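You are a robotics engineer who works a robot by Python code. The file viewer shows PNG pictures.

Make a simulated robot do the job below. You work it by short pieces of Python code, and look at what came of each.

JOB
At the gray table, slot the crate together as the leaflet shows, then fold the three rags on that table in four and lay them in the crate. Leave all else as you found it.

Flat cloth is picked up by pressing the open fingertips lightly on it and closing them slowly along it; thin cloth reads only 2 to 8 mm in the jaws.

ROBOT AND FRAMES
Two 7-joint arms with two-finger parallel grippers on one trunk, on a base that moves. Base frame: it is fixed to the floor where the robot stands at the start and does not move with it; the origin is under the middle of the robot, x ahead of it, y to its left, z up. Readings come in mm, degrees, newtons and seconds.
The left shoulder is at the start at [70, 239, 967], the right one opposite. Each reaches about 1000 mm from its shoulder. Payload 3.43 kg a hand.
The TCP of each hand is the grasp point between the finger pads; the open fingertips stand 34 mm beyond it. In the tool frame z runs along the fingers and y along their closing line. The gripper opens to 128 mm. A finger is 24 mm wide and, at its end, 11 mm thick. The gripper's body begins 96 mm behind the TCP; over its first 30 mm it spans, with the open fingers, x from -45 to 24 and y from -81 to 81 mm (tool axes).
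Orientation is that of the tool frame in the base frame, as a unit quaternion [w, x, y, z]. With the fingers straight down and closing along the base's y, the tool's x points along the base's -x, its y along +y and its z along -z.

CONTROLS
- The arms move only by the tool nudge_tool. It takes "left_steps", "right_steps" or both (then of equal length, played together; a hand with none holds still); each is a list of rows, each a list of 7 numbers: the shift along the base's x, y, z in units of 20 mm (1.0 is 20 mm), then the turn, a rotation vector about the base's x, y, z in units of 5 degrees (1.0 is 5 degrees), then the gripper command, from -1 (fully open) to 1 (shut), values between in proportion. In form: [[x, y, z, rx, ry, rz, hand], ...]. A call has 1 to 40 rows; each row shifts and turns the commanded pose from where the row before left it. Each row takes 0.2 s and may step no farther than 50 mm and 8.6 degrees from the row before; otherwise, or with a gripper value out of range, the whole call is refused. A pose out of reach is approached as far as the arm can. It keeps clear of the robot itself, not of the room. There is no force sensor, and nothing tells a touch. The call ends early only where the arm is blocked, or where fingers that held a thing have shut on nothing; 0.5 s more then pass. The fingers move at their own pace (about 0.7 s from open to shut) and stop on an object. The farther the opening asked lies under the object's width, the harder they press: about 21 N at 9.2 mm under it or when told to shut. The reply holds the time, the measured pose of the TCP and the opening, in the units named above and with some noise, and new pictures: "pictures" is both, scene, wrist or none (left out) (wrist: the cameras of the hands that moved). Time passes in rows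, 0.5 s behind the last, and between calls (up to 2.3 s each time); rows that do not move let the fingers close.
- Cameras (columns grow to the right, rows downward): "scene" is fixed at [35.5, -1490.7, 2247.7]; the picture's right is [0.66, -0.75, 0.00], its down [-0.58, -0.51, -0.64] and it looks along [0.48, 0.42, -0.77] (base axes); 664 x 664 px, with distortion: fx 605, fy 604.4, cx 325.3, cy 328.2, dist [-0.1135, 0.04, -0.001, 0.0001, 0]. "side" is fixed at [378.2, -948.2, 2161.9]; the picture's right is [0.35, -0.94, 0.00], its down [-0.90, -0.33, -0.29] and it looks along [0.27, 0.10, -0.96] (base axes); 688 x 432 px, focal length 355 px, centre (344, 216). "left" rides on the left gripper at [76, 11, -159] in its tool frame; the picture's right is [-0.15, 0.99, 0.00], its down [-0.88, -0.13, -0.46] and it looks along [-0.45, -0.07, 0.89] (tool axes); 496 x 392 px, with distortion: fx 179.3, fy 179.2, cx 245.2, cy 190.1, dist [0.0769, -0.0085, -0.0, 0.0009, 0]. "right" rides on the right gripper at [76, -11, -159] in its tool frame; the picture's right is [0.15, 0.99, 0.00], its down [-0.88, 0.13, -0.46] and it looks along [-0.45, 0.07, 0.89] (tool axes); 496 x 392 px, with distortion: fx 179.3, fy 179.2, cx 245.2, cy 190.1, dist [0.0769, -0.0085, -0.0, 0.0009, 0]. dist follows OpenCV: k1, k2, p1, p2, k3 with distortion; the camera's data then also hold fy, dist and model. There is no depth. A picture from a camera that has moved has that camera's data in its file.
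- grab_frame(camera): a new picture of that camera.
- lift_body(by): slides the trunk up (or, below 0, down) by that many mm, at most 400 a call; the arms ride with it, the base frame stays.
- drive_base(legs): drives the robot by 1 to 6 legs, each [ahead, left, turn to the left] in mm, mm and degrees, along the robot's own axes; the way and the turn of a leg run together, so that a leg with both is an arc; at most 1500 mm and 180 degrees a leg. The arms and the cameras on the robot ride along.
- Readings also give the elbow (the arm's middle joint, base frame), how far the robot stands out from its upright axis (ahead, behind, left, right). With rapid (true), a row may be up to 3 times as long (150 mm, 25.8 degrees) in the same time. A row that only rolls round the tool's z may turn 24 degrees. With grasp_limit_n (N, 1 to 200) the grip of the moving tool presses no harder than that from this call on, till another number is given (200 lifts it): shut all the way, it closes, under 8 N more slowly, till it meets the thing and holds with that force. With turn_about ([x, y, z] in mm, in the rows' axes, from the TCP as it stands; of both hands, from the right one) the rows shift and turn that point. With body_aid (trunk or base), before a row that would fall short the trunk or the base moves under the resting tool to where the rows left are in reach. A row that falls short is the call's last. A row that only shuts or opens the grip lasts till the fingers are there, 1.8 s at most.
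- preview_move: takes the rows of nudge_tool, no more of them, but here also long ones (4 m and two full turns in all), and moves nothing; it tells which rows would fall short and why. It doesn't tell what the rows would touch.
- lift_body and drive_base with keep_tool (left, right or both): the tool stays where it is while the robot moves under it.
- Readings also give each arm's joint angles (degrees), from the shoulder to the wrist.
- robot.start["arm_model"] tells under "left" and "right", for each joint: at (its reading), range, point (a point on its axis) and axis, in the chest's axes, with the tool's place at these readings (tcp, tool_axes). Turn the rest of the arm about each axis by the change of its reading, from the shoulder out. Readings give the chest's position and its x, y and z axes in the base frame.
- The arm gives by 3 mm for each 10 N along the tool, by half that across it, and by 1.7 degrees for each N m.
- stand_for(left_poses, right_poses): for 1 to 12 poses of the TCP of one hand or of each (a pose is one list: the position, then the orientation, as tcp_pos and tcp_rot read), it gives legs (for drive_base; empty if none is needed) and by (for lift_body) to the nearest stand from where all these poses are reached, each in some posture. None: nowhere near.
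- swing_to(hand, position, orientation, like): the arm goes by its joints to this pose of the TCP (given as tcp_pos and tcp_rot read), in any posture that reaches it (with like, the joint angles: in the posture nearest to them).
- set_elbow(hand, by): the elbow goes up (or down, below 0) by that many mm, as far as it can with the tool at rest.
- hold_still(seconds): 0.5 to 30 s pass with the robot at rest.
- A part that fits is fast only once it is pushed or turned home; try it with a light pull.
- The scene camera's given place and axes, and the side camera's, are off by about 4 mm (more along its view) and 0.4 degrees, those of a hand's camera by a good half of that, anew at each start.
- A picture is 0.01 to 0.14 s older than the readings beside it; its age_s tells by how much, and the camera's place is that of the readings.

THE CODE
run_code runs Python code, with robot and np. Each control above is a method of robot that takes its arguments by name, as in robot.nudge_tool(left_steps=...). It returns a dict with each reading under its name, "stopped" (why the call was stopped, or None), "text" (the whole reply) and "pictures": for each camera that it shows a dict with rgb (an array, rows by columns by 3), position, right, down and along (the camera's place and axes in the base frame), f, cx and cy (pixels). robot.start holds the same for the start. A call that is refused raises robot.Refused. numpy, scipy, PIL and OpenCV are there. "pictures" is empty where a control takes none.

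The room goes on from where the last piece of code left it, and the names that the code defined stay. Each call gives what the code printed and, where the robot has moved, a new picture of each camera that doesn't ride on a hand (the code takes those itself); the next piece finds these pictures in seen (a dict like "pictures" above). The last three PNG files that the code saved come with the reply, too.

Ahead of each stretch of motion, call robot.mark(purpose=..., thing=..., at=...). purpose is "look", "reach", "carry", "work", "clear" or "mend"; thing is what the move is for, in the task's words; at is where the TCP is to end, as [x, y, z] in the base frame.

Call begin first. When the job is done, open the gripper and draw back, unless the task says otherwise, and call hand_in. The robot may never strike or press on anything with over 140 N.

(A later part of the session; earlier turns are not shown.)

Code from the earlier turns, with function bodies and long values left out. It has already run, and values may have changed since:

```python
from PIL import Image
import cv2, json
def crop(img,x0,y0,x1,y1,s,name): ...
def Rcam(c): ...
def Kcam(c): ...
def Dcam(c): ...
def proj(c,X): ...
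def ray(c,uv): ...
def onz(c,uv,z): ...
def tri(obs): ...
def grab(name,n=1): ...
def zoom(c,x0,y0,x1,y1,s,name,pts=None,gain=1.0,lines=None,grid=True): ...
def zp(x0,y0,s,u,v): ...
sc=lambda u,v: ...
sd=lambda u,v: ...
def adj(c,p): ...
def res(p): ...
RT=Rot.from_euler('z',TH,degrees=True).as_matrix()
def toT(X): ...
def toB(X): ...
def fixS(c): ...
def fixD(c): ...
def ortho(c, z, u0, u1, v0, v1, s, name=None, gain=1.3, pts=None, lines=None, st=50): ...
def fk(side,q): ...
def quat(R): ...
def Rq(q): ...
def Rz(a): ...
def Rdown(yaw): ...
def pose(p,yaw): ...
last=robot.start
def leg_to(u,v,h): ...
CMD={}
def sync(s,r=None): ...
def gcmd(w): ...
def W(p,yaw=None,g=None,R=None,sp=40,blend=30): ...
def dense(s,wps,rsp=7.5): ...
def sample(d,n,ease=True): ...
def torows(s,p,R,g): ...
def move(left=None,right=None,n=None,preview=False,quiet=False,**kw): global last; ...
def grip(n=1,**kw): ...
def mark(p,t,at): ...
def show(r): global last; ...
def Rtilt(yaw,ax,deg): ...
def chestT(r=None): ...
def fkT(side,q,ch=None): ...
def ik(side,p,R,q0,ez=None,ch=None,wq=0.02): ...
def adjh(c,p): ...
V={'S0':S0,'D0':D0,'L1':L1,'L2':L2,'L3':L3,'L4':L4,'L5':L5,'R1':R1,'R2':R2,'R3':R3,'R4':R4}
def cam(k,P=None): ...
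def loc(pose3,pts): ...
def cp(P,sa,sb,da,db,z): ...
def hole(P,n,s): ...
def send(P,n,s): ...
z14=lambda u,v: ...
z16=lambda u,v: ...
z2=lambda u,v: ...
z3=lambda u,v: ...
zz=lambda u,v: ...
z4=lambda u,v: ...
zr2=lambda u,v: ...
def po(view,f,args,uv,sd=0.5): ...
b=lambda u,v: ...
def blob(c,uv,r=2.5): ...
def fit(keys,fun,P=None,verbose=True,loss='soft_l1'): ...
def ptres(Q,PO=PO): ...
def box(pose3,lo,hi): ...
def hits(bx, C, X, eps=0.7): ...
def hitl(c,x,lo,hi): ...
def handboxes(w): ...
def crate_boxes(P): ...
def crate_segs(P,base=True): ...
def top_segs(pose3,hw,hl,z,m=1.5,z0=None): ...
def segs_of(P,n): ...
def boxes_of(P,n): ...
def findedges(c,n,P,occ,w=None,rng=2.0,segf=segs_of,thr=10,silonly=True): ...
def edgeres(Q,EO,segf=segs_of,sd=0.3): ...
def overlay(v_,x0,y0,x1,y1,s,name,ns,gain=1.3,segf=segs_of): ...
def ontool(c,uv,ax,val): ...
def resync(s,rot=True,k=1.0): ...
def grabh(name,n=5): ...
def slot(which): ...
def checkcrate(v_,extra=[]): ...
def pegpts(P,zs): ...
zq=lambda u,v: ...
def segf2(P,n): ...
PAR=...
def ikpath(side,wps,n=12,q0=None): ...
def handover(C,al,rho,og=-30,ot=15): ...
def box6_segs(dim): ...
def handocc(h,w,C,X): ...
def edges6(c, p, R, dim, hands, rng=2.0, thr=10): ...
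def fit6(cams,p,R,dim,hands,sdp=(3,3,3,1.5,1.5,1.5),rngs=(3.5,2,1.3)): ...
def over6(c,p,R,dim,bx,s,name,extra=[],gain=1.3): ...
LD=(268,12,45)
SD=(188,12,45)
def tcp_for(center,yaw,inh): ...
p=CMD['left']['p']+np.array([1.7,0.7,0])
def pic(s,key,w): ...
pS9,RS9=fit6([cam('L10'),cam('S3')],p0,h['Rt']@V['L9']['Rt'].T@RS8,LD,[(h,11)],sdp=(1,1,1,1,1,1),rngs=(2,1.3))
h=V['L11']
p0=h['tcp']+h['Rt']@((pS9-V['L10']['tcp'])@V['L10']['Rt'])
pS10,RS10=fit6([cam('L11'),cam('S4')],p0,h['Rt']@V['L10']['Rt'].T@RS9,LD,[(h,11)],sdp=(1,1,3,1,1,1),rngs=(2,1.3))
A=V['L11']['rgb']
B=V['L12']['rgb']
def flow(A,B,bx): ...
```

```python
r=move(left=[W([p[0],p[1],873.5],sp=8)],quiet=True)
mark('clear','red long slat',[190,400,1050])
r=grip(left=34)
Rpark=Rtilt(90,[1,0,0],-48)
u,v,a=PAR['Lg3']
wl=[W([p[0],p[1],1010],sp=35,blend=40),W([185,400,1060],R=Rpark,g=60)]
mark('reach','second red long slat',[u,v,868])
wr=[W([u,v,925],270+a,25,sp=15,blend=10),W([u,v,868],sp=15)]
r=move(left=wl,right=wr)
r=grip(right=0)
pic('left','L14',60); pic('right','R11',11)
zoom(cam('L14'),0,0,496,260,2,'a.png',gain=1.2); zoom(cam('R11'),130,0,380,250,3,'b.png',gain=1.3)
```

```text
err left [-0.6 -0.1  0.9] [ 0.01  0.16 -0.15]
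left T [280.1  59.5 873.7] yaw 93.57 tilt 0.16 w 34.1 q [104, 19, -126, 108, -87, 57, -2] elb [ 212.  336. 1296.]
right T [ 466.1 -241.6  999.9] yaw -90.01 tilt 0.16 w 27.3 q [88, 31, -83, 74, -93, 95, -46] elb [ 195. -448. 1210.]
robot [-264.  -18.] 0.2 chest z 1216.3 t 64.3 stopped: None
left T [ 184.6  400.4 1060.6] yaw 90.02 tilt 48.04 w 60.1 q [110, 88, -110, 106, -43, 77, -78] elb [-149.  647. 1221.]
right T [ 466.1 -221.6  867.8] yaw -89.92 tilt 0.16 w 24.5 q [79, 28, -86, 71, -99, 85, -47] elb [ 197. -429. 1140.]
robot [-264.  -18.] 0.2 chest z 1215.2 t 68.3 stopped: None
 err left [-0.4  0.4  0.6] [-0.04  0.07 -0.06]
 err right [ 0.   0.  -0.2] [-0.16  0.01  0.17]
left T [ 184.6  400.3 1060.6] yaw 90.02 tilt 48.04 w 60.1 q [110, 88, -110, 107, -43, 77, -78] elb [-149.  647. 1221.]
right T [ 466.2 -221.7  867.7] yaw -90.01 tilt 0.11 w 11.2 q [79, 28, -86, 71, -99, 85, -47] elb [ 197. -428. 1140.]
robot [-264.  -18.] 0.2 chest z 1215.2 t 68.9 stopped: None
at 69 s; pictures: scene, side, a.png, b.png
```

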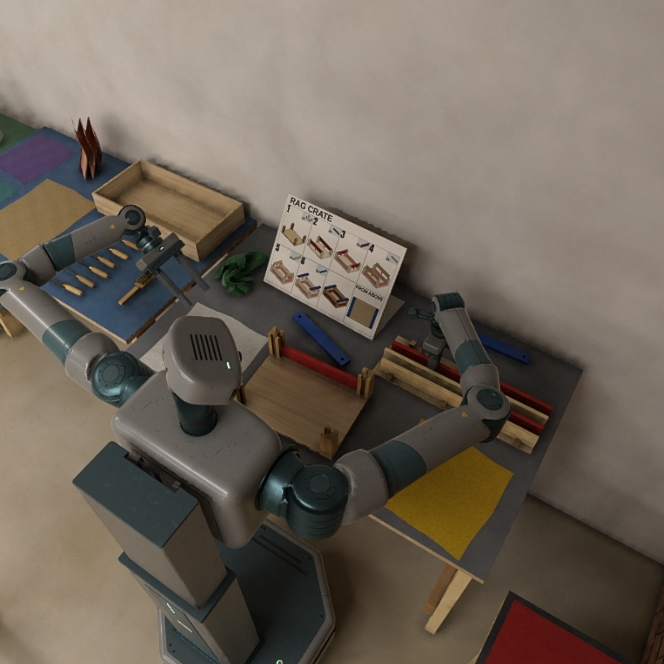

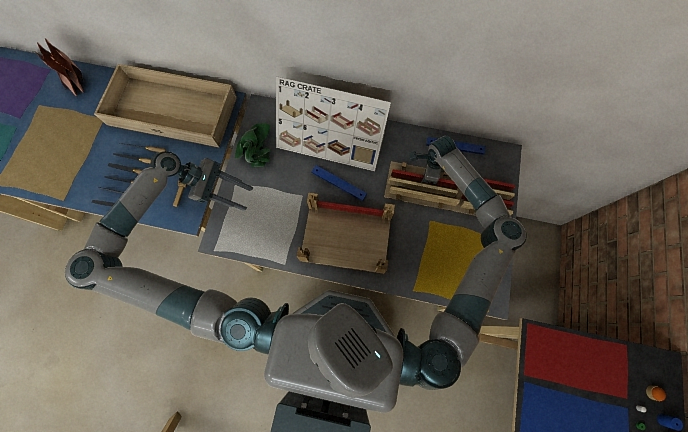

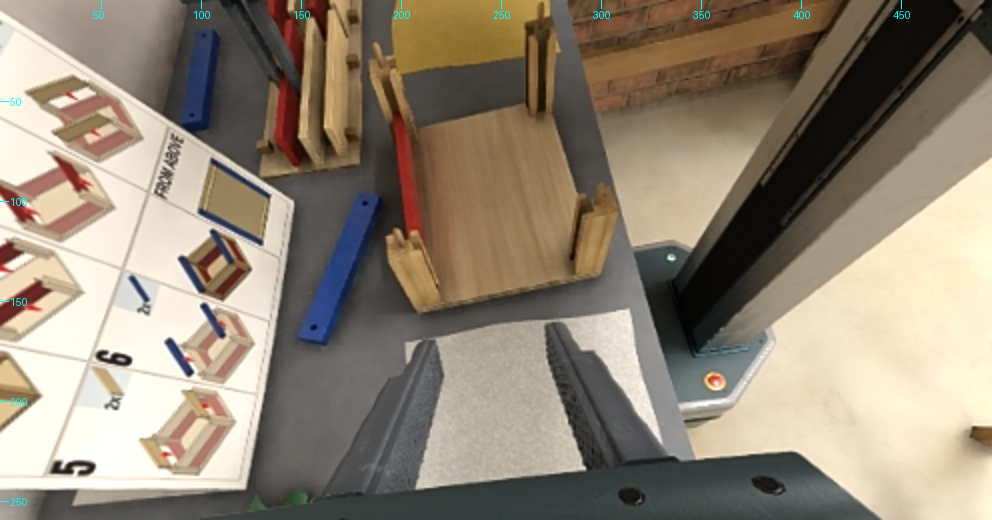

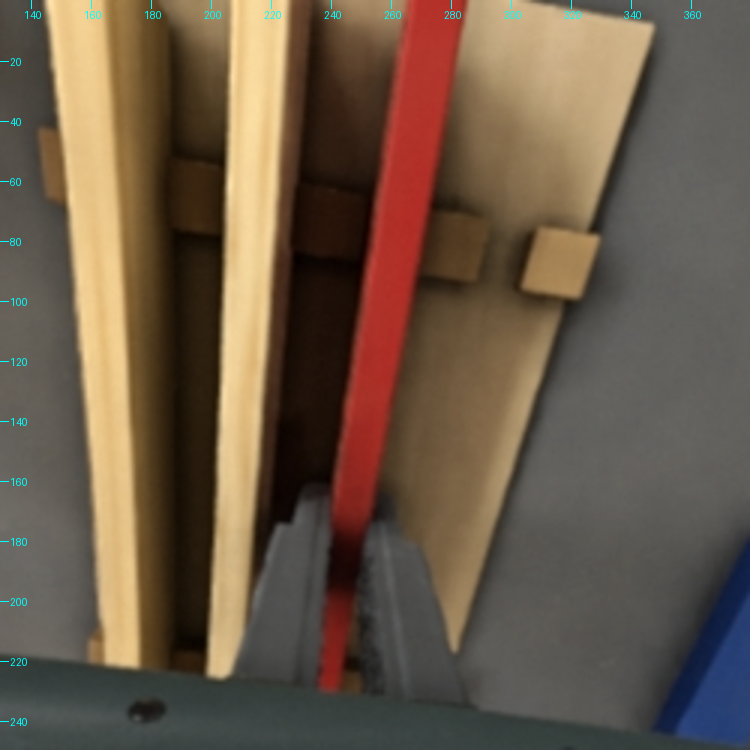

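```python
s=slot('front'); ca=PAR['crate'][2]
mark('carry','second red long slat',[*s,877])
inh=np.array([0,0,867.75-847.4])
r=move(right=[W([u,v,975],sp=28,blend=20),W([390,-195,1040],271.5,sp=35)])
def heldfit(side,key,dim,inh,sdp=(1,1,3,1,2,1),use=('hand','scene','side'),other=None):
    c=pic(side,key,11); h=V[key]; cs=[c] if 'hand' in use else []
    global SS,DD
    SS=grab('scene',3); SS['name']='scene'; DD=grab('side',3); DD['name']='side'
    if 'scene' in use: cs.append(cam(SS))
    if 'side' in use: cs.append(cam(DD))
    if other is not None: cs.append(other)
    p,R=fit6(cs,h['tcp']+h['Rt']@inh,h['Rt'],dim,[(h,11)],sdp=sdp,rngs=(2.2,1.3))
    Rt=RT.T@R
    print('slat centre',toT(p).round(2),'yaw %.2f'%np.degrees(np.arctan2(-Rt[1,0],-Rt[0,0])),'pitch %.2f roll %.2f'%(np.degrees(Rt[2,0]),np.degrees(Rt[2,1])))
    return p,R
pp,RR=heldfit('right','R12',LD,inh)
uv=proj(cam(SS),pp)[0].astype(int); over6(cam(SS),pp,RR,LD,(uv[0]-70,uv[1]-60,uv[0]+70,uv[1]+60),6,'a.png'); over6(cam('R12'),pp,RR,LD,(130,0,380,250),3,'b.png')
```

```text
left T [ 185.   400.3 1060.3] yaw 90.00 tilt 47.99 w 60.1 q [110, 88, -111, 106, -43, 76, -78] elb [-149.  647. 1225.]
right T [ 390.5 -194.8 1040.3] yaw -88.54 tilt 0.00 w 11.2 q [90, 33, -81, 92, -90, 99, -32] elb [ 187. -464. 1227.]
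robot [-264.  -18.] 0.2 chest z 1220.2 t 71.1 stopped: None
 err right [0.5 0.2 0.3] [ 0.    0.   -0.04]
fit6 delta [ 0.66  0.68  0.61 -0.37  0.21  0.01] +- [0.34 0.29 0.58 0.27 0.32 0.15] n [30, 53, 38] med 0.38
slat centre [ 391.14 -194.27 1019.28] yaw -88.53 pitch 0.22 roll 0.38
at 71 s; pictures: scene, side, a.png, b.png
```

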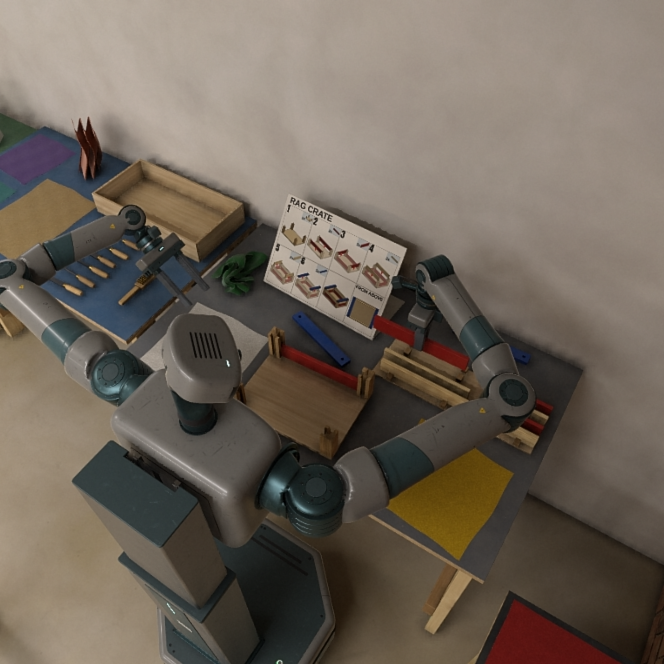

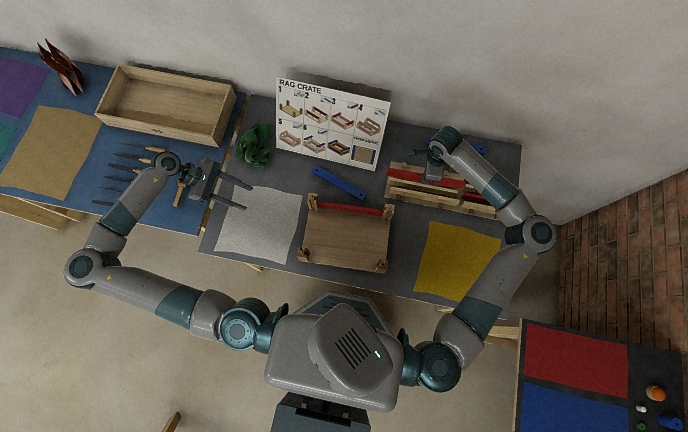

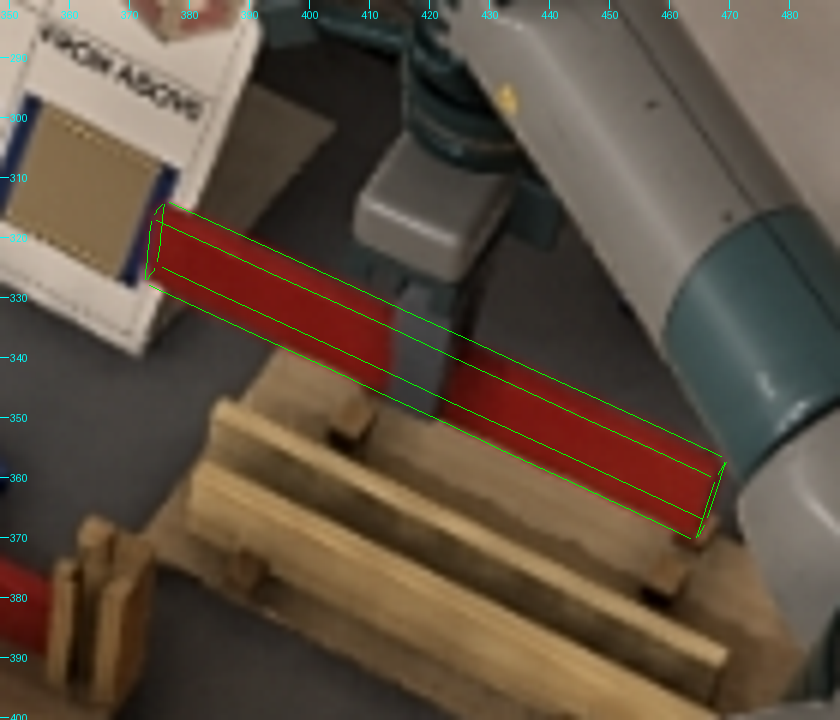

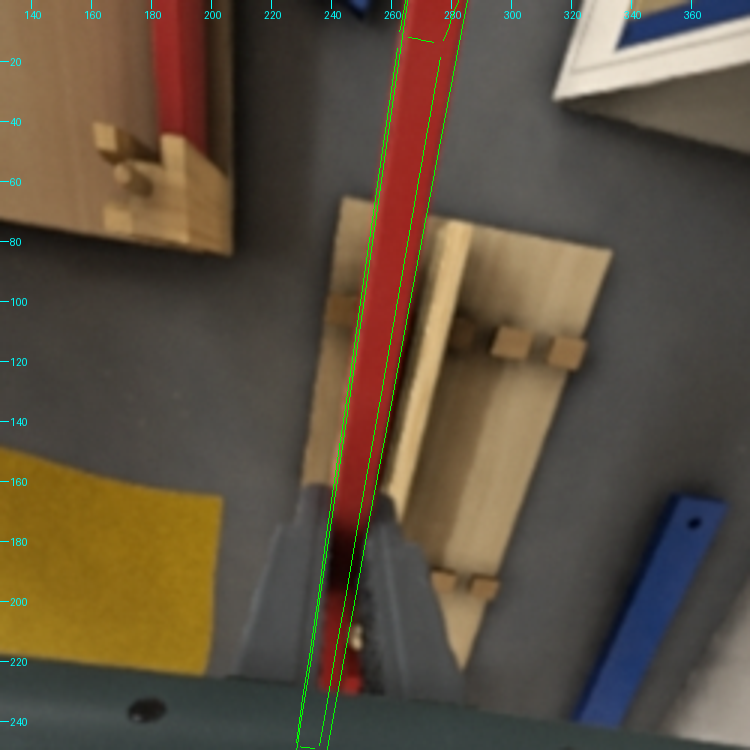

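```python
def align(side,key,dim,inh,which,use=('hand',),sdp=(.3,1,.3,.3,.1,.5),other=None):
    p,R=heldfit(side,key,dim,inh,sdp=sdp,use=use,other=other); pt=toT(p); Rt=RT.T@R
    yw=np.degrees(np.arctan2(Rt[1,0],Rt[0,0]))
    occ=[box([pt[0],pt[1],yw],(-dim[0]/2-2,-dim[1]/2-2,pt[2]-25),(dim[0]/2+2,dim[1]/2+2,pt[2]+25))]+placed_boxes()
    Q=checkcrate(key,occ); keep=PAR['crate']; PAR['crate']=Q['crate']; s=slot(which); PAR['crate']=keep
    dy=(Q['crate'][2]-yw+45)%90-45
    print('slot',s.round(2),'needed shift',(s-pt[:2]).round(2),'turn %.2f'%dy)
    return s-pt[:2],dy
PLACED=[('back',0)]
def placed_boxes():
    o=[]
    for w_,lv in PLACED:
        s=slot(w_); h=(6,134) if w_ in('back','front') else (94,6)
        o.append(box([*s,PAR['crate'][2]],(-h[0]-1,-h[1],834+45*lv),(h[0]+1,h[1],880+45*lv)))
    return o
r=move(right=[W([*s,1035],270+ca,blend=12),W([*s,1000],sp=20)])
dxy,dyaw=align('right','R13',LD,inh,'front')
overlay('R13',120,0,380,250,4,'a.png',['crate'])
```

```text
left T [ 184.4  400.6 1060.5] yaw 90.02 tilt 48.04 w 60.1 q [110, 88, -111, 107, -43, 76, -78] elb [-149.  647. 1226.]
right T [ 74.3  29.3 999.8] yaw -86.43 tilt 0.00 w 11.2 q [88, 6, -86, 131, -89, 94, 32] elb [ 239. -266. 1210.]
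robot [-264.  -18.] 0.2 chest z 1221.1 t 74.4 stopped: None
 err right [-0.3 -0.2 -0.2] [0. 0. 0.]
fit6 delta [ 0.01  0.94  0.02 -0.46  0.   -0.16] +- [0.3  0.3  0.3  0.32 0.1  0.19] n [24] med 0.35
slat centre [ 75.13  29.23 979.3 ] yaw -86.23 pitch -0.02 roll 0.43
crate [178.03  35.6    3.75] +- [0.25 0.13 0.09]
cost 16.7 n 74
slot [75.25 28.87] needed shift [ 0.12 -0.36] turn -0.02
at 74 s; pictures: scene, side, a.png
```

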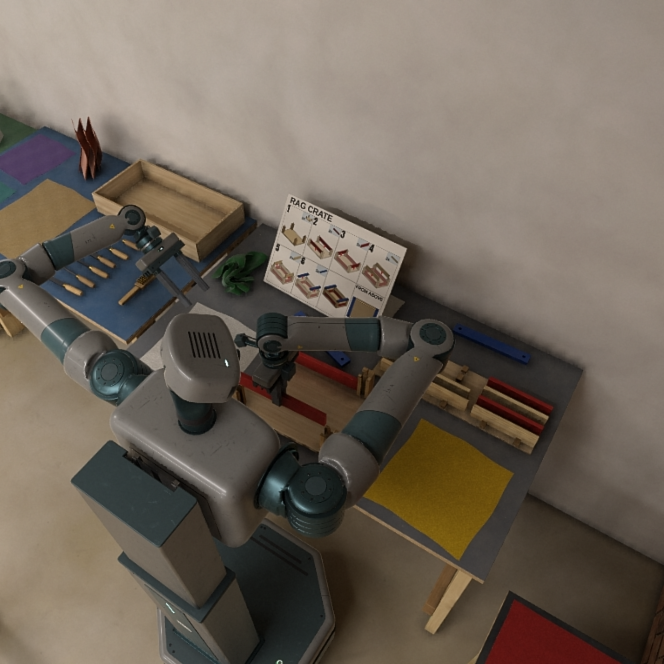

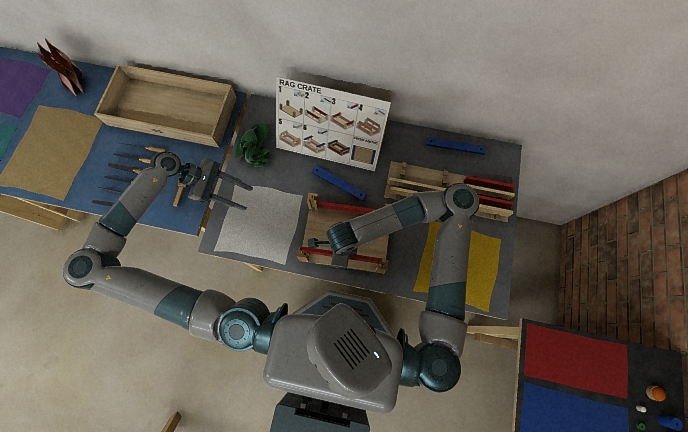

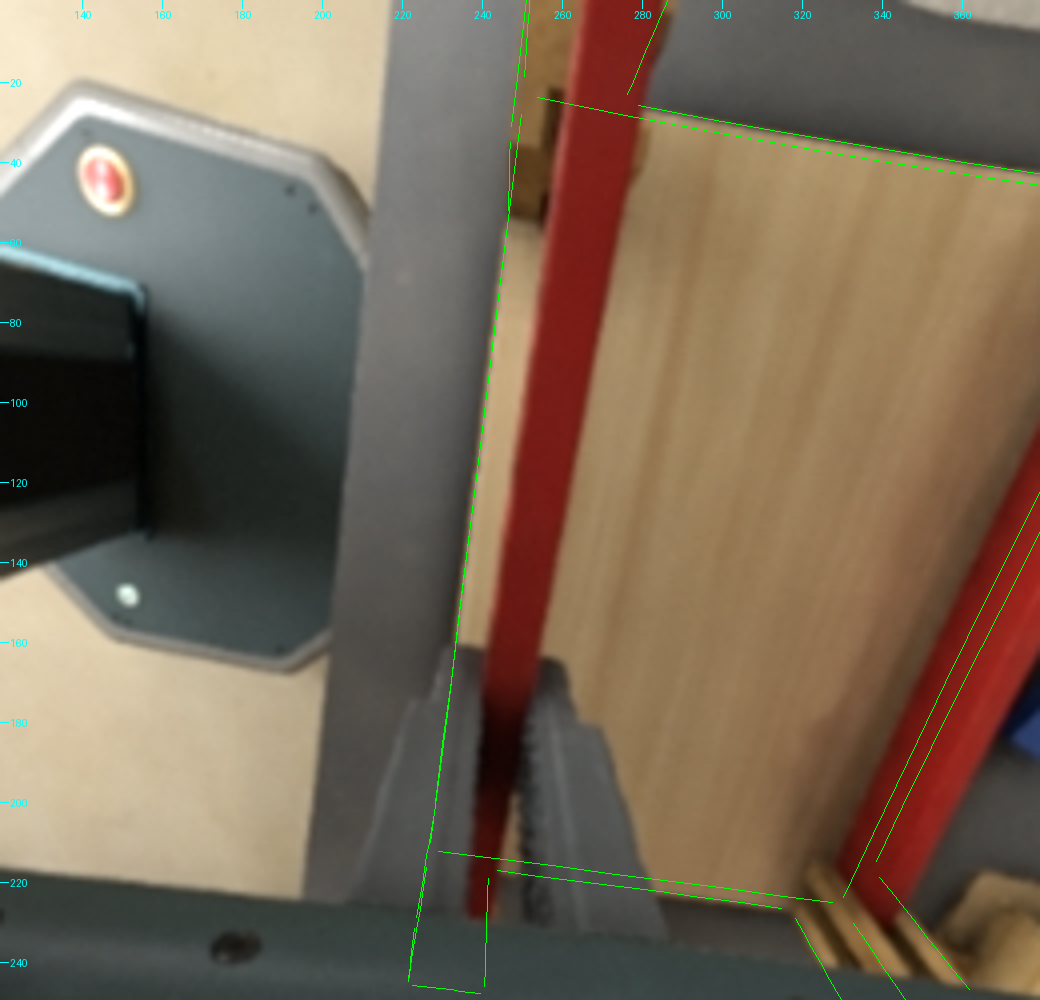

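```python
def insert(side,dxy,dyaw,zend,thing):
    p=CMD[side]['p'].copy(); p[:2]+=dxy; R=Rz(dyaw)@CMD[side]['R']; zin=zend+(925.5-(834 if zend<900 else 879))
    mark('work',thing,[p[0],p[1],zend])
    r=move(**{side:[W([p[0],p[1],zin+10],R=R,sp=18,blend=0),W([p[0],p[1],zin-14],sp=11,blend=0),W([p[0],p[1],zend+8],sp=22,blend=0),W([p[0],p[1],zend-1.5],sp=7)]})
    return p
p=insert('right',dxy,dyaw,876.8,'second red long slat into the front slots')
pic('left','L15',60); zoom(cam('L15'),160,0,340,170,5,'a.png',gain=1.2)
```

```text
left T [ 184.4  400.5 1060.6] yaw 90.02 tilt 48.04 w 60.1 q [110, 88, -111, 107, -43, 76, -78] elb [-148.  647. 1227.]
right T [ 74.1  29.  877.1] yaw -86.43 tilt 0.16 w 11.2 q [77, 7, -98, 128, -106, 91, 29] elb [ 226. -273. 1120.]
robot [-264.  -18.] 0.2 chest z 1221.2 t 76.6 stopped: None
 err right [-0.7 -0.1  1.8] [-0.01 -0.16  0.03]
at 77 s; pictures: scene, side, a.png
```

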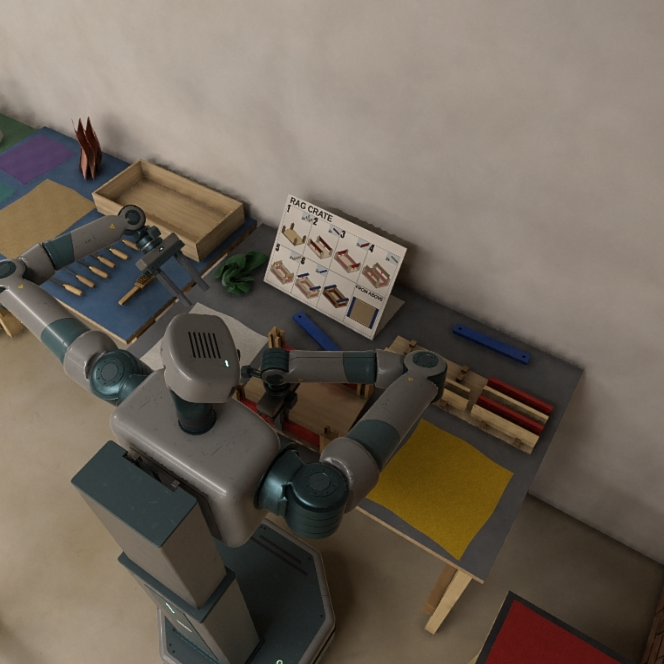

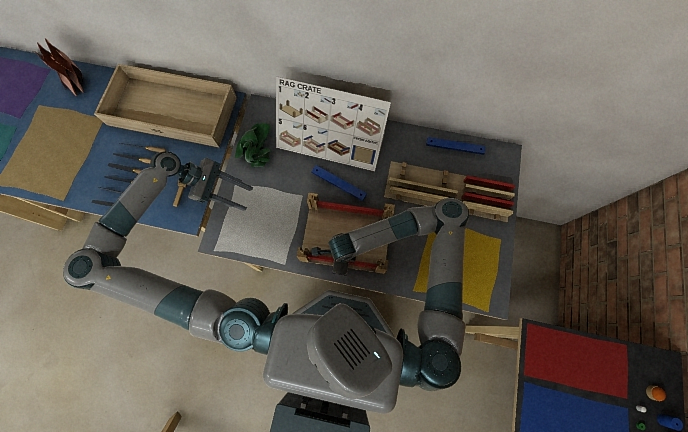

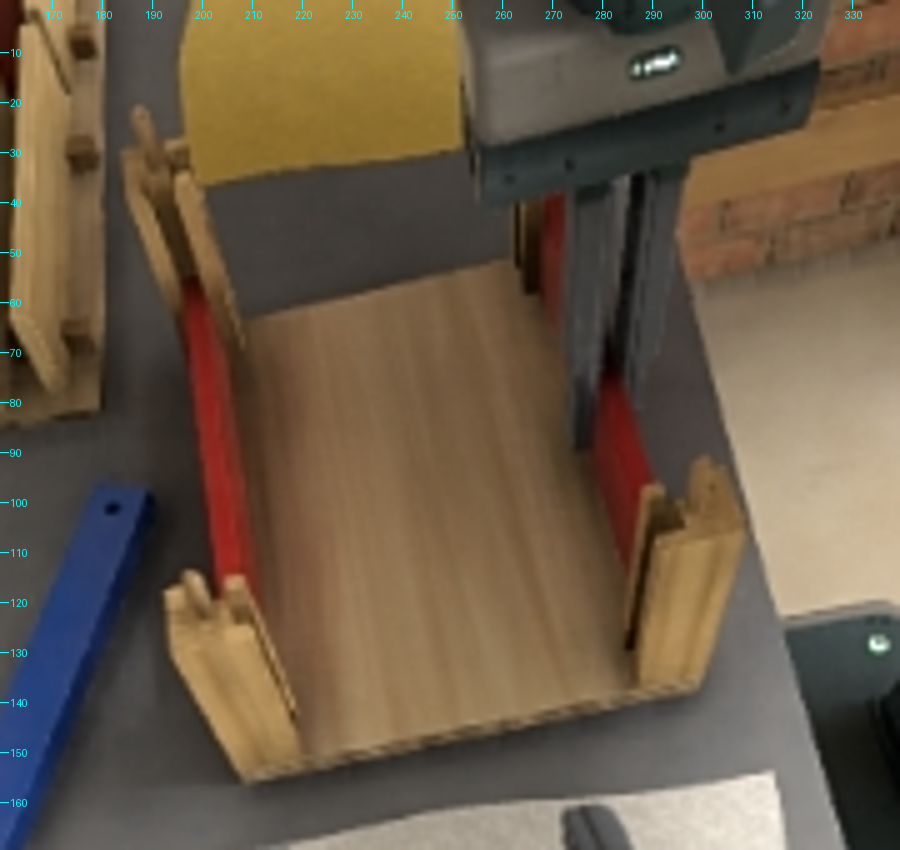

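```python
PLACED.append(('front',0))
def release_and_pick(n,thing,prev):
    p=CMD['right']['p'].copy(); u,v,a=PAR[n]
    mark('clear',prev,[p[0],p[1],1000]); grip(right=27)
    mark('reach',thing,[u,v,868])
    yw0=np.degrees(np.arctan2(-(RT.T@CMD['right']['R'])[1,0],-(RT.T@CMD['right']['R'])[0,0]))
    w=[W([p[0],p[1],1012],sp=36,blend=25),W([u-40,v+25,1000],270+a,25,sp=46,blend=60),W([u,v,945],sp=35,blend=15),W([u,v,905],sp=25,blend=0),W([u,v,868],sp=20)]
    r=move(right=w,preview=True)
    if 'every row' not in r['text']: return None
    r=move(right=w,quiet=True)
    e=toT(r['right_tcp_pos'])-CMD['right']['p']
    if r['stopped'] or np.abs(e).max()>1.5: show(r); return None
    r=grip(right=0); h=grabh('right'); t=toT(h['tcp'])
    return np.array([(v-t[1]),0,t[2]-847.4])
inh=release_and_pick('Sh4','first red short slat','second red long slat'); print(inh)
```

```text
left T [ 184.7  400.4 1060.4] yaw 90.00 tilt 47.99 w 60.1 q [110, 88, -111, 107, -43, 76, -78] elb [-148.  648. 1226.]
right T [ 74.3  29.6 875. ] yaw -86.43 tilt 0.11 w 27.3 q [77, 6, -98, 128, -106, 90, 29] elb [ 226. -273. 1119.]
robot [-264.  -18.] 0.2 chest z 1221.0 t 77.2 stopped: None
24 rows: every row is in reach
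 err right [-0.1 -0.9  0.2] [ 0.16 -0.01  0.1 ]
left T [ 184.6  400.  1060.6] yaw 90.02 tilt 48.04 w 60.1 q [110, 88, -111, 106, -43, 76, -78] elb [-149.  647. 1224.]
right T [ 501.2 -472.7  868. ] yaw -89.92 tilt 0.16 w 11.2 q [78, 38, -84, 47, -96, 83, -81] elb [ 162. -493. 1150.]
robot [-264.  -18.] 0.2 chest z 1218.6 t 83.1 stopped: None
[ 1.05503625  0.         20.50447773]
at 83 s; pictures: scene, side
```

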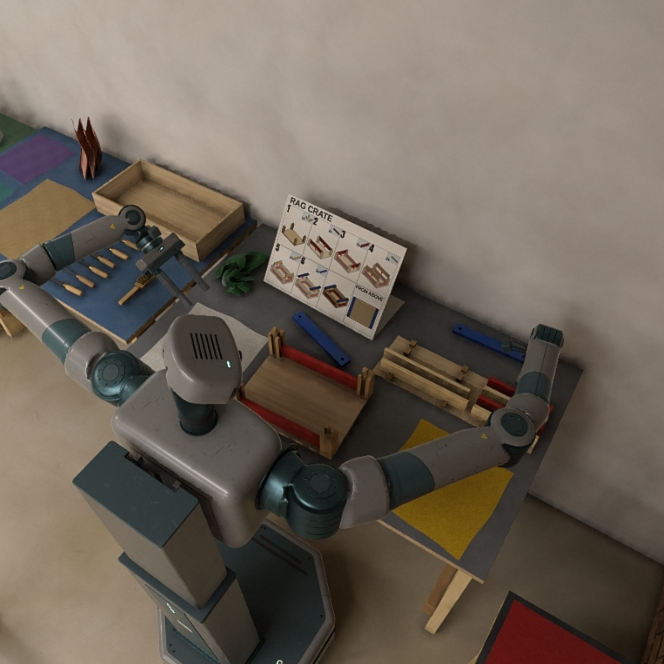

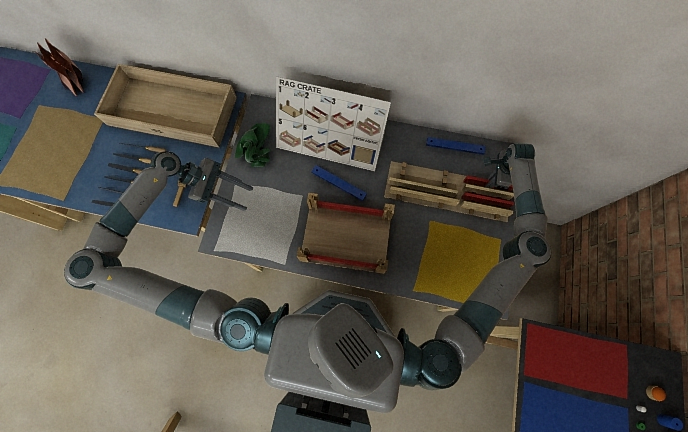

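```python
def carry_to(which,thing,zend):
    p=CMD['right']['p'].copy(); s=slot(which); ca=PAR['crate'][2]; short=which in('left','right')
    yaw=(360 if short else 270)+ca; t=tcp_for([*s,0],yaw,inh*[1,0,0])
    mark('carry',thing,[t[0],t[1],zend])
    w=[W([p[0],p[1],975],sp=28,blend=20)]
    if short: w+=[W([p[0]-130,p[1]+90,1035],295,blend=60)]
    else: w+=[W([p[0]-70,p[1]+25,1035],271,blend=40)]
    w+=[W([t[0],t[1],1035],yaw,blend=12),W([t[0],t[1],1000],sp=20)]
    r=move(right=w,preview=True)
    if 'every row' not in r['text']: return False
    r=move(right=w); return not r['stopped']
if carry_to('left','first red short slat',877):
    dxy,dyaw=align('right','R14',SD,inh,'left',sdp=(2,1,.3,.3,.1,.5))
    overlay('R14',120,0,380,250,4,'a.png',['crate'])
```

```text
26 rows: every row is in reach
left T [ 184.8  400.5 1060.3] yaw 90.02 tilt 48.04 w 60.1 q [109, 88, -110, 107, -43, 76, -78] elb [-148.  648. 1227.]
right T [ 169.   178.9 1000.5] yaw 3.62 tilt 0.26 w 11.2 q [89, -9, -86, 97, -91, 94, -78] elb [ 227. -157. 1215.]
robot [-264.  -18.] 0.2 chest z 1221.2 t 88.9 stopped: None
 err right [-0.6  0.2  0.5] [0.23 0.11 0.06]
fit6 delta [-0.06  0.68  0.02 -0.65 -0.01  0.17] +- [0.11 0.27 0.3  0.32 0.1  0.25] n [28] med 0.16
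slat centre [167.53 178.19 979.99] yaw 3.45 pitch -0.03 roll 0.82
crate [177.39  35.71   3.65] +- [0.1  0.14 0.04]
cost 6.0 n 75
slot [168.28 178.42] needed shift [0.75 0.23] turn 0.20
at 89 s; pictures: scene, side, a.png
```

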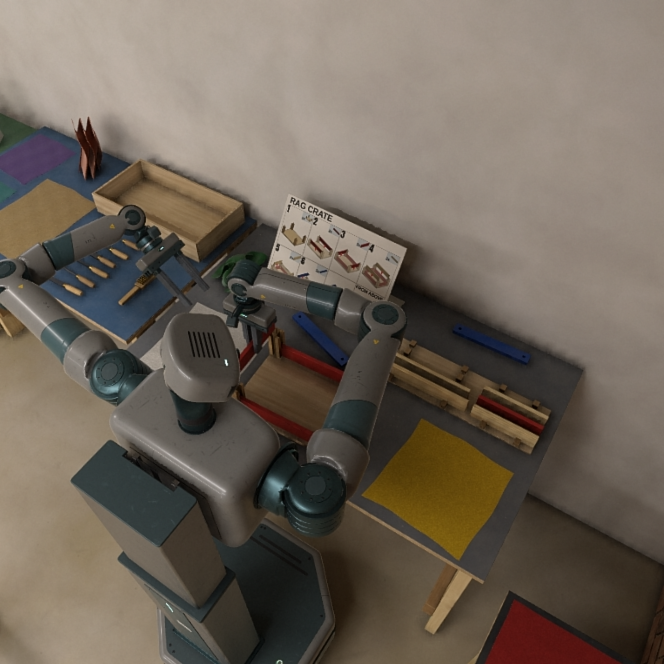

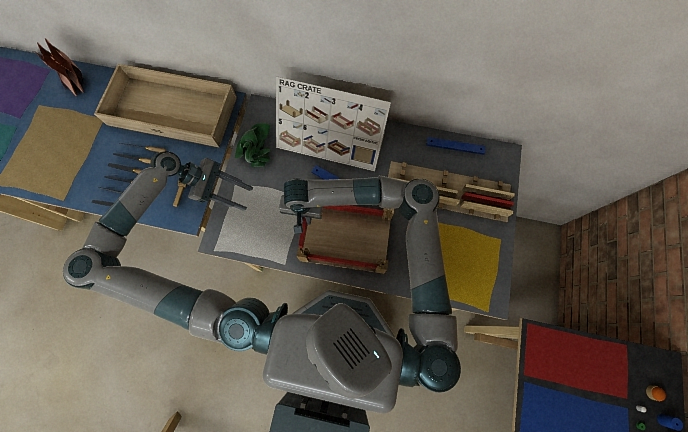

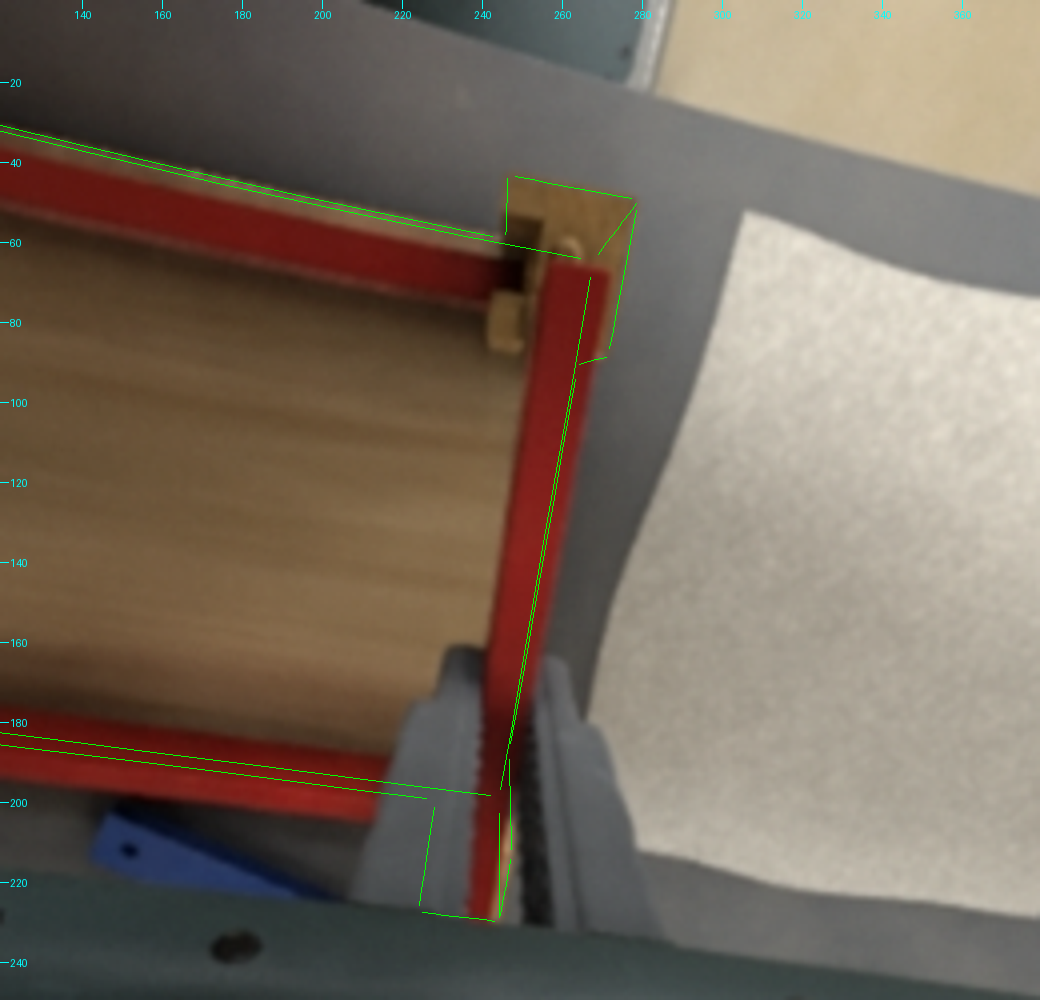

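```python
def seated(side='right'):
    e=toT(last[side+'_tcp_pos'])-CMD[side]['p']; ok=(not last['stopped']) and 0.5<e[2]<3.5 and np.abs(e[:2]).max()<2; print('seated',ok); return ok
p=insert('right',dxy,dyaw*0.5,877,'first red short slat into the left slots')
pic('left','L15',60); zoom(cam('L15'),160,0,340,170,5,'a.png',gain=1.2)
if seated():
    PLACED.append(('left',0))
    inh=release_and_pick('Sh2','second red short slat','first red short slat'); print(inh)
```

```text
left T [ 185.   400.3 1060.4] yaw 90.02 tilt 48.04 w 60.1 q [109, 88, -110, 107, -43, 76, -78] elb [-148.  648. 1227.]
right T [170.3 179.4 877.4] yaw 3.62 tilt 0.26 w 11.2 q [80, -9, -96, 94, -101, 86, -79] elb [ 219. -158. 1142.]
robot [-264.  -18.] 0.2 chest z 1221.3 t 90.9 stopped: None
 err right [-0.1  0.5  1.9] [ 0.23  0.11 -0.05]
seated True
left T [ 185.   400.3 1060.2] yaw 90.02 tilt 48.04 w 60.1 q [109, 88, -110, 107, -43, 76, -78] elb [-148.  648. 1227.]
right T [169.6 179.4 875.2] yaw 3.62 tilt 0.26 w 27.0 q [79, -9, -96, 94, -101, 86, -79] elb [ 219. -158. 1141.]
robot [-264.  -18.] 0.2 chest z 1221.2 t 91.5 stopped: None
25 rows: every row is in reach
 err right [ 0.5 -0.9 -0.1] [0.01 0.16 0.31]
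left T [ 185.   399.7 1060.5] yaw 90.00 tilt 47.82 w 60.1 q [109, 88, -110, 106, -43, 76, -78] elb [-149.  647. 1225.]
right T [ 429.3 -472.1  867.7] yaw -89.76 tilt 0.16 w 11.2 q [77, 50, -85, 71, -96, 82, -69] elb [ 104. -565. 1154.]
robot [-264.  -18.] 0.2 chest z 1220.2 t 97.6 stopped: None
[ 0.52398158  0.         20.260194  ]
at 98 s; pictures: scene, side, a.png
```

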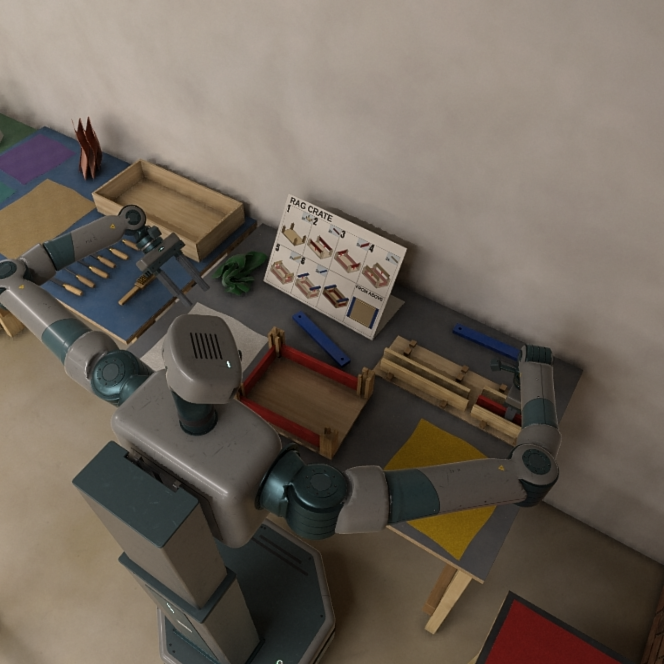

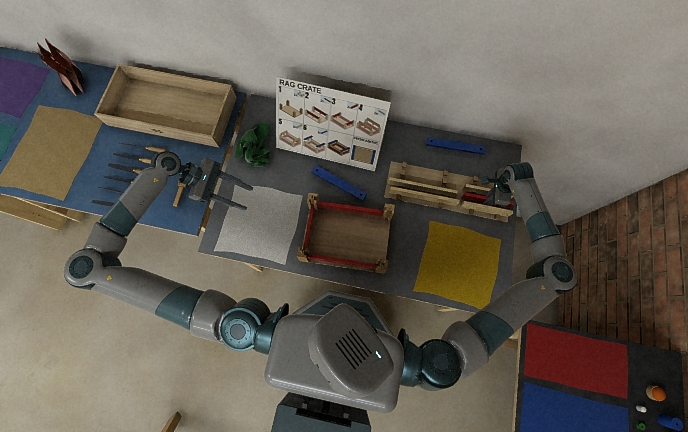

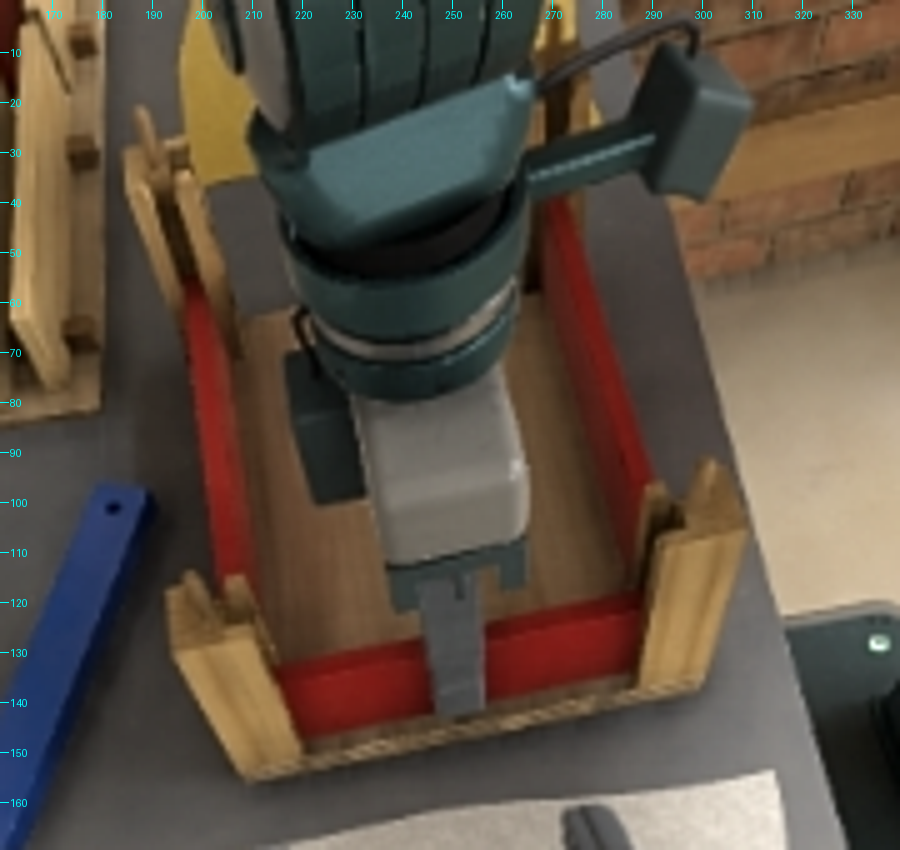

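```python
if carry_to('right','second red short slat',877):
    dxy,dyaw=align('right','R15',SD,inh,'right',sdp=(2,1,.3,.3,.1,.5))
    overlay('R15',120,0,380,250,3,'a.png',['crate'])
```

```text
20 rows: every row is in reach
left T [ 184.8  400.5 1060.2] yaw 90.02 tilt 48.04 w 60.1 q [110, 88, -110, 106, -43, 76, -78] elb [-148.  647. 1224.]
right T [ 186.7 -106.6 1000.6] yaw 3.73 tilt 0.16 w 11.2 q [88, 30, -84, 128, -89, 95, -86] elb [ 196. -446. 1207.]
robot [-264.  -18.] 0.2 chest z 1219.2 t 102.2 stopped: None
 err right [-0.2  0.2  0.6] [0.12 0.11 0.17]
fit6 delta [ 0.29  0.79  0.01 -0.86 -0.    0.05] +- [0.12 0.3  0.3  0.38 0.1  0.3 ] n [27] med 0.3
slat centre [ 185.24 -107.3   980.3 ] yaw 3.64 pitch 0.06 roll 0.90
crate [177.36  35.73   3.67] +- [0.11 0.19 0.05]
cost 6.8 n 57
slot [ 186.51 -106.97] needed shift [1.27 0.33] turn 0.03
at 102 s; pictures: scene, side, a.png
```

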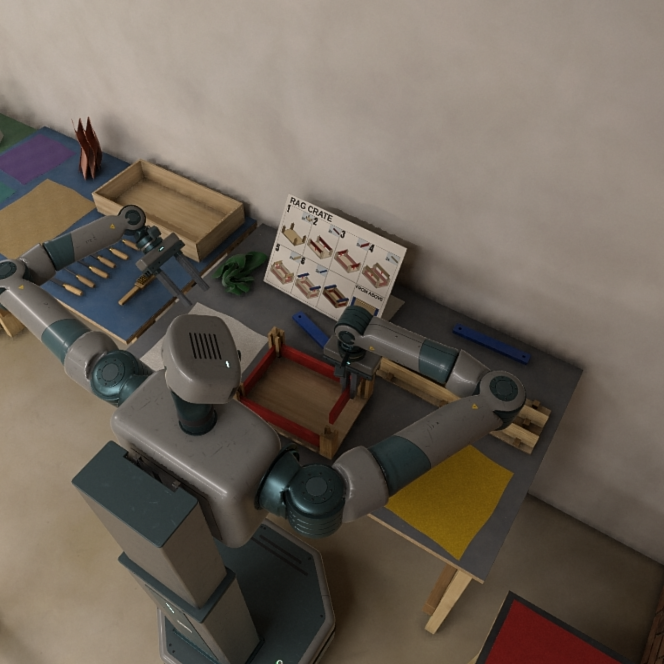

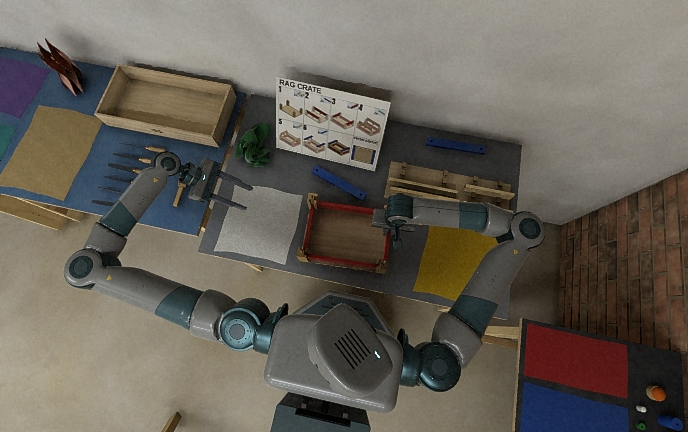

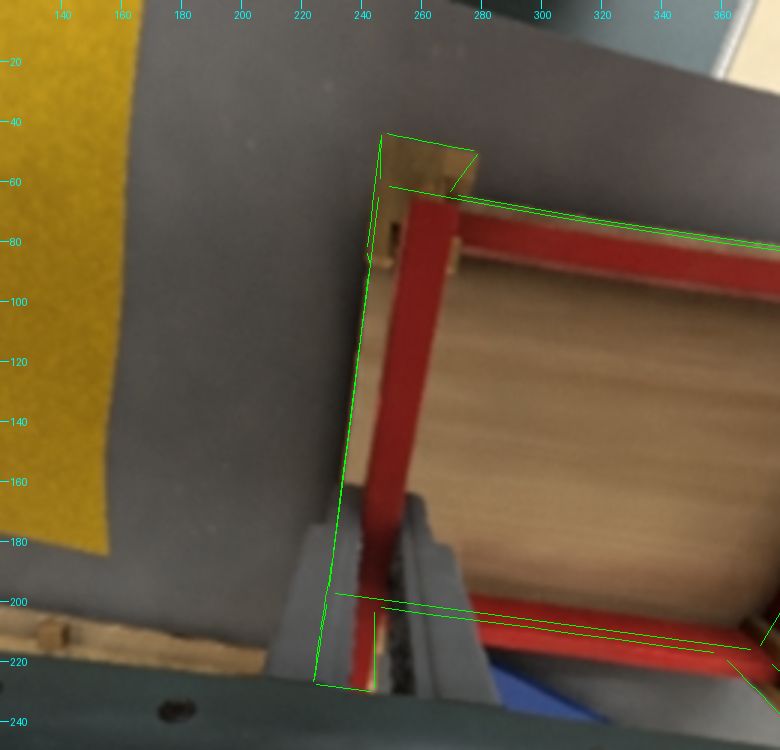

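```python
p=insert('right',dxy,dyaw*0.5,876.8,'second red short slat into the right slots')
pic('left','L15',60); zoom(cam('L15'),160,0,340,170,4,'a.png',gain=1.2)
if seated():
    PLACED.append(('right',0))
    inh=release_and_pick('Lg2','first plain long slat','second red short slat'); print(inh)
```

```text
left T [ 184.8  400.3 1060.4] yaw 90.02 tilt 48.04 w 60.1 q [110, 88, -110, 106, -43, 76, -78] elb [-148.  648. 1225.]
right T [ 188.4 -106.2  877. ] yaw 3.73 tilt 0.16 w 11.2 q [76, 30, -92, 125, -105, 90, -89] elb [ 184. -446. 1125.]
robot [-264.  -18.] 0.2 chest z 1219.2 t 104.2 stopped: None
 err right [0.2 0.3 1.7] [0.12 0.11 0.15]
seated True
left T [ 184.9  400.3 1060.3] yaw 90.02 tilt 48.04 w 60.1 q [110, 88, -110, 106, -43, 76, -78] elb [-148.  648. 1224.]
right T [ 188.1 -106.1  875.6] yaw 3.73 tilt 0.26 w 27.0 q [76, 30, -92, 125, -105, 90, -89] elb [ 184. -446. 1124.]
robot [-264.  -18.] 0.2 chest z 1219.1 t 105.0 stopped: None
23 rows: every row is in reach
 err right [0.8 0.2 1. ] [-0.07  0.09  0.39]
left T [ 184.9  400.2 1060.3] yaw 90.02 tilt 48.04 w 60.1 q [110, 88, -110, 106, -43, 76, -78] elb [-149.  647. 1224.]
right T [ 430.6 -215.8  868.8] yaw -90.09 tilt 0.11 w 11.2 q [79, 31, -88, 81, -99, 84, -40] elb [ 185. -452. 1146.]
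robot [-264.  -18.] 0.2 chest z 1219.2 t 110.7 stopped: None
[ 0.08114592  0.         21.50816053]
at 111 s; pictures: scene, side, a.png
```

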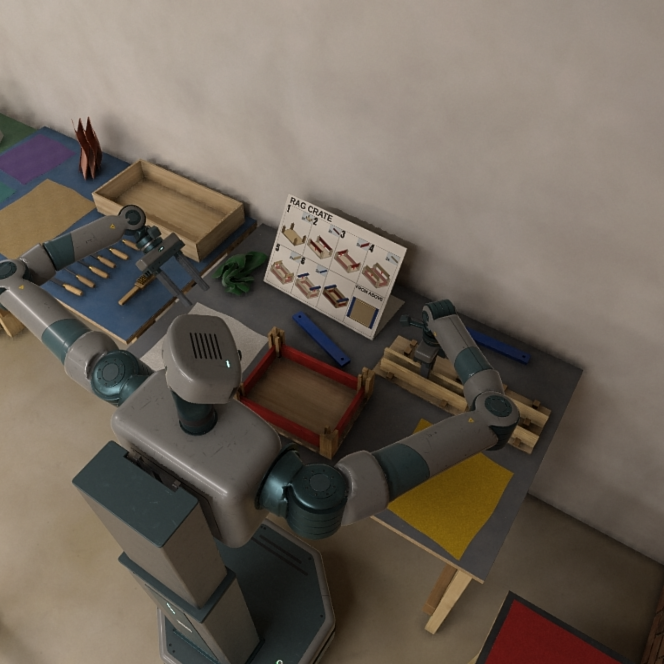

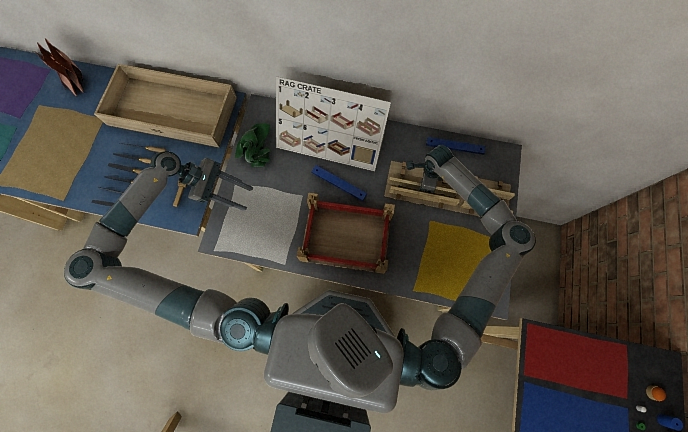

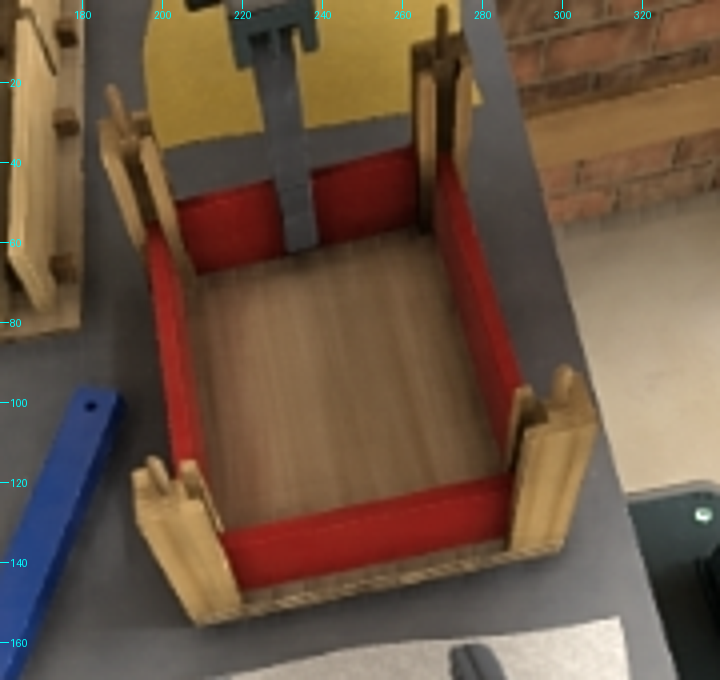

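```python
if carry_to('back','first plain long slat',923):
    dxy,dyaw=align('right','R16',LD,inh,'back')
    overlay('R16',120,0,380,250,3,'a.png',['crate'])
    pp,RR=heldfit('right','R16',LD,inh,use=('scene','side'))
```

```text
15 rows: every row is in reach
left T [ 184.9  400.5 1060.2] yaw 90.02 tilt 48.04 w 60.1 q [109, 88, -110, 107, -43, 76, -79] elb [-149.  648. 1229.]
right T [ 280.2   42.6 1000.4] yaw -86.43 tilt 0.11 w 11.2 q [88, 10, -86, 98, -91, 94, -5] elb [ 237. -296. 1214.]
robot [-264.  -18.] 0.2 chest z 1223.7 t 114.5 stopped: None
 err right [-0.1  0.4  0.4] [0.08 0.08 0.  ]
fit6 delta [-0.03  0.41  0.02 -0.01 -0.01  0.27] +- [0.3  0.25 0.3  0.21 0.1  0.14] n [30] med 0.18
slat centre [280.51  42.55 978.72] yaw -86.66 pitch 0.06 roll -0.07
crate [177.91  36.03   3.67] +- [0.33 0.18 0.12]
cost 1.0 n 22
slot [280.7   42.63] needed shift [0.19 0.09] turn 0.33
fit6 delta [ 0.75  0.15 -0.33 -0.57 -0.53  0.57] +- [0.37 0.53 0.91 0.6  0.45 0.25] n [53, 45] med 0.2
slat centre [280.2   43.31 979.07] yaw -86.96 pitch -0.46 roll 0.50
at 114 s; pictures: scene, side, a.png
```

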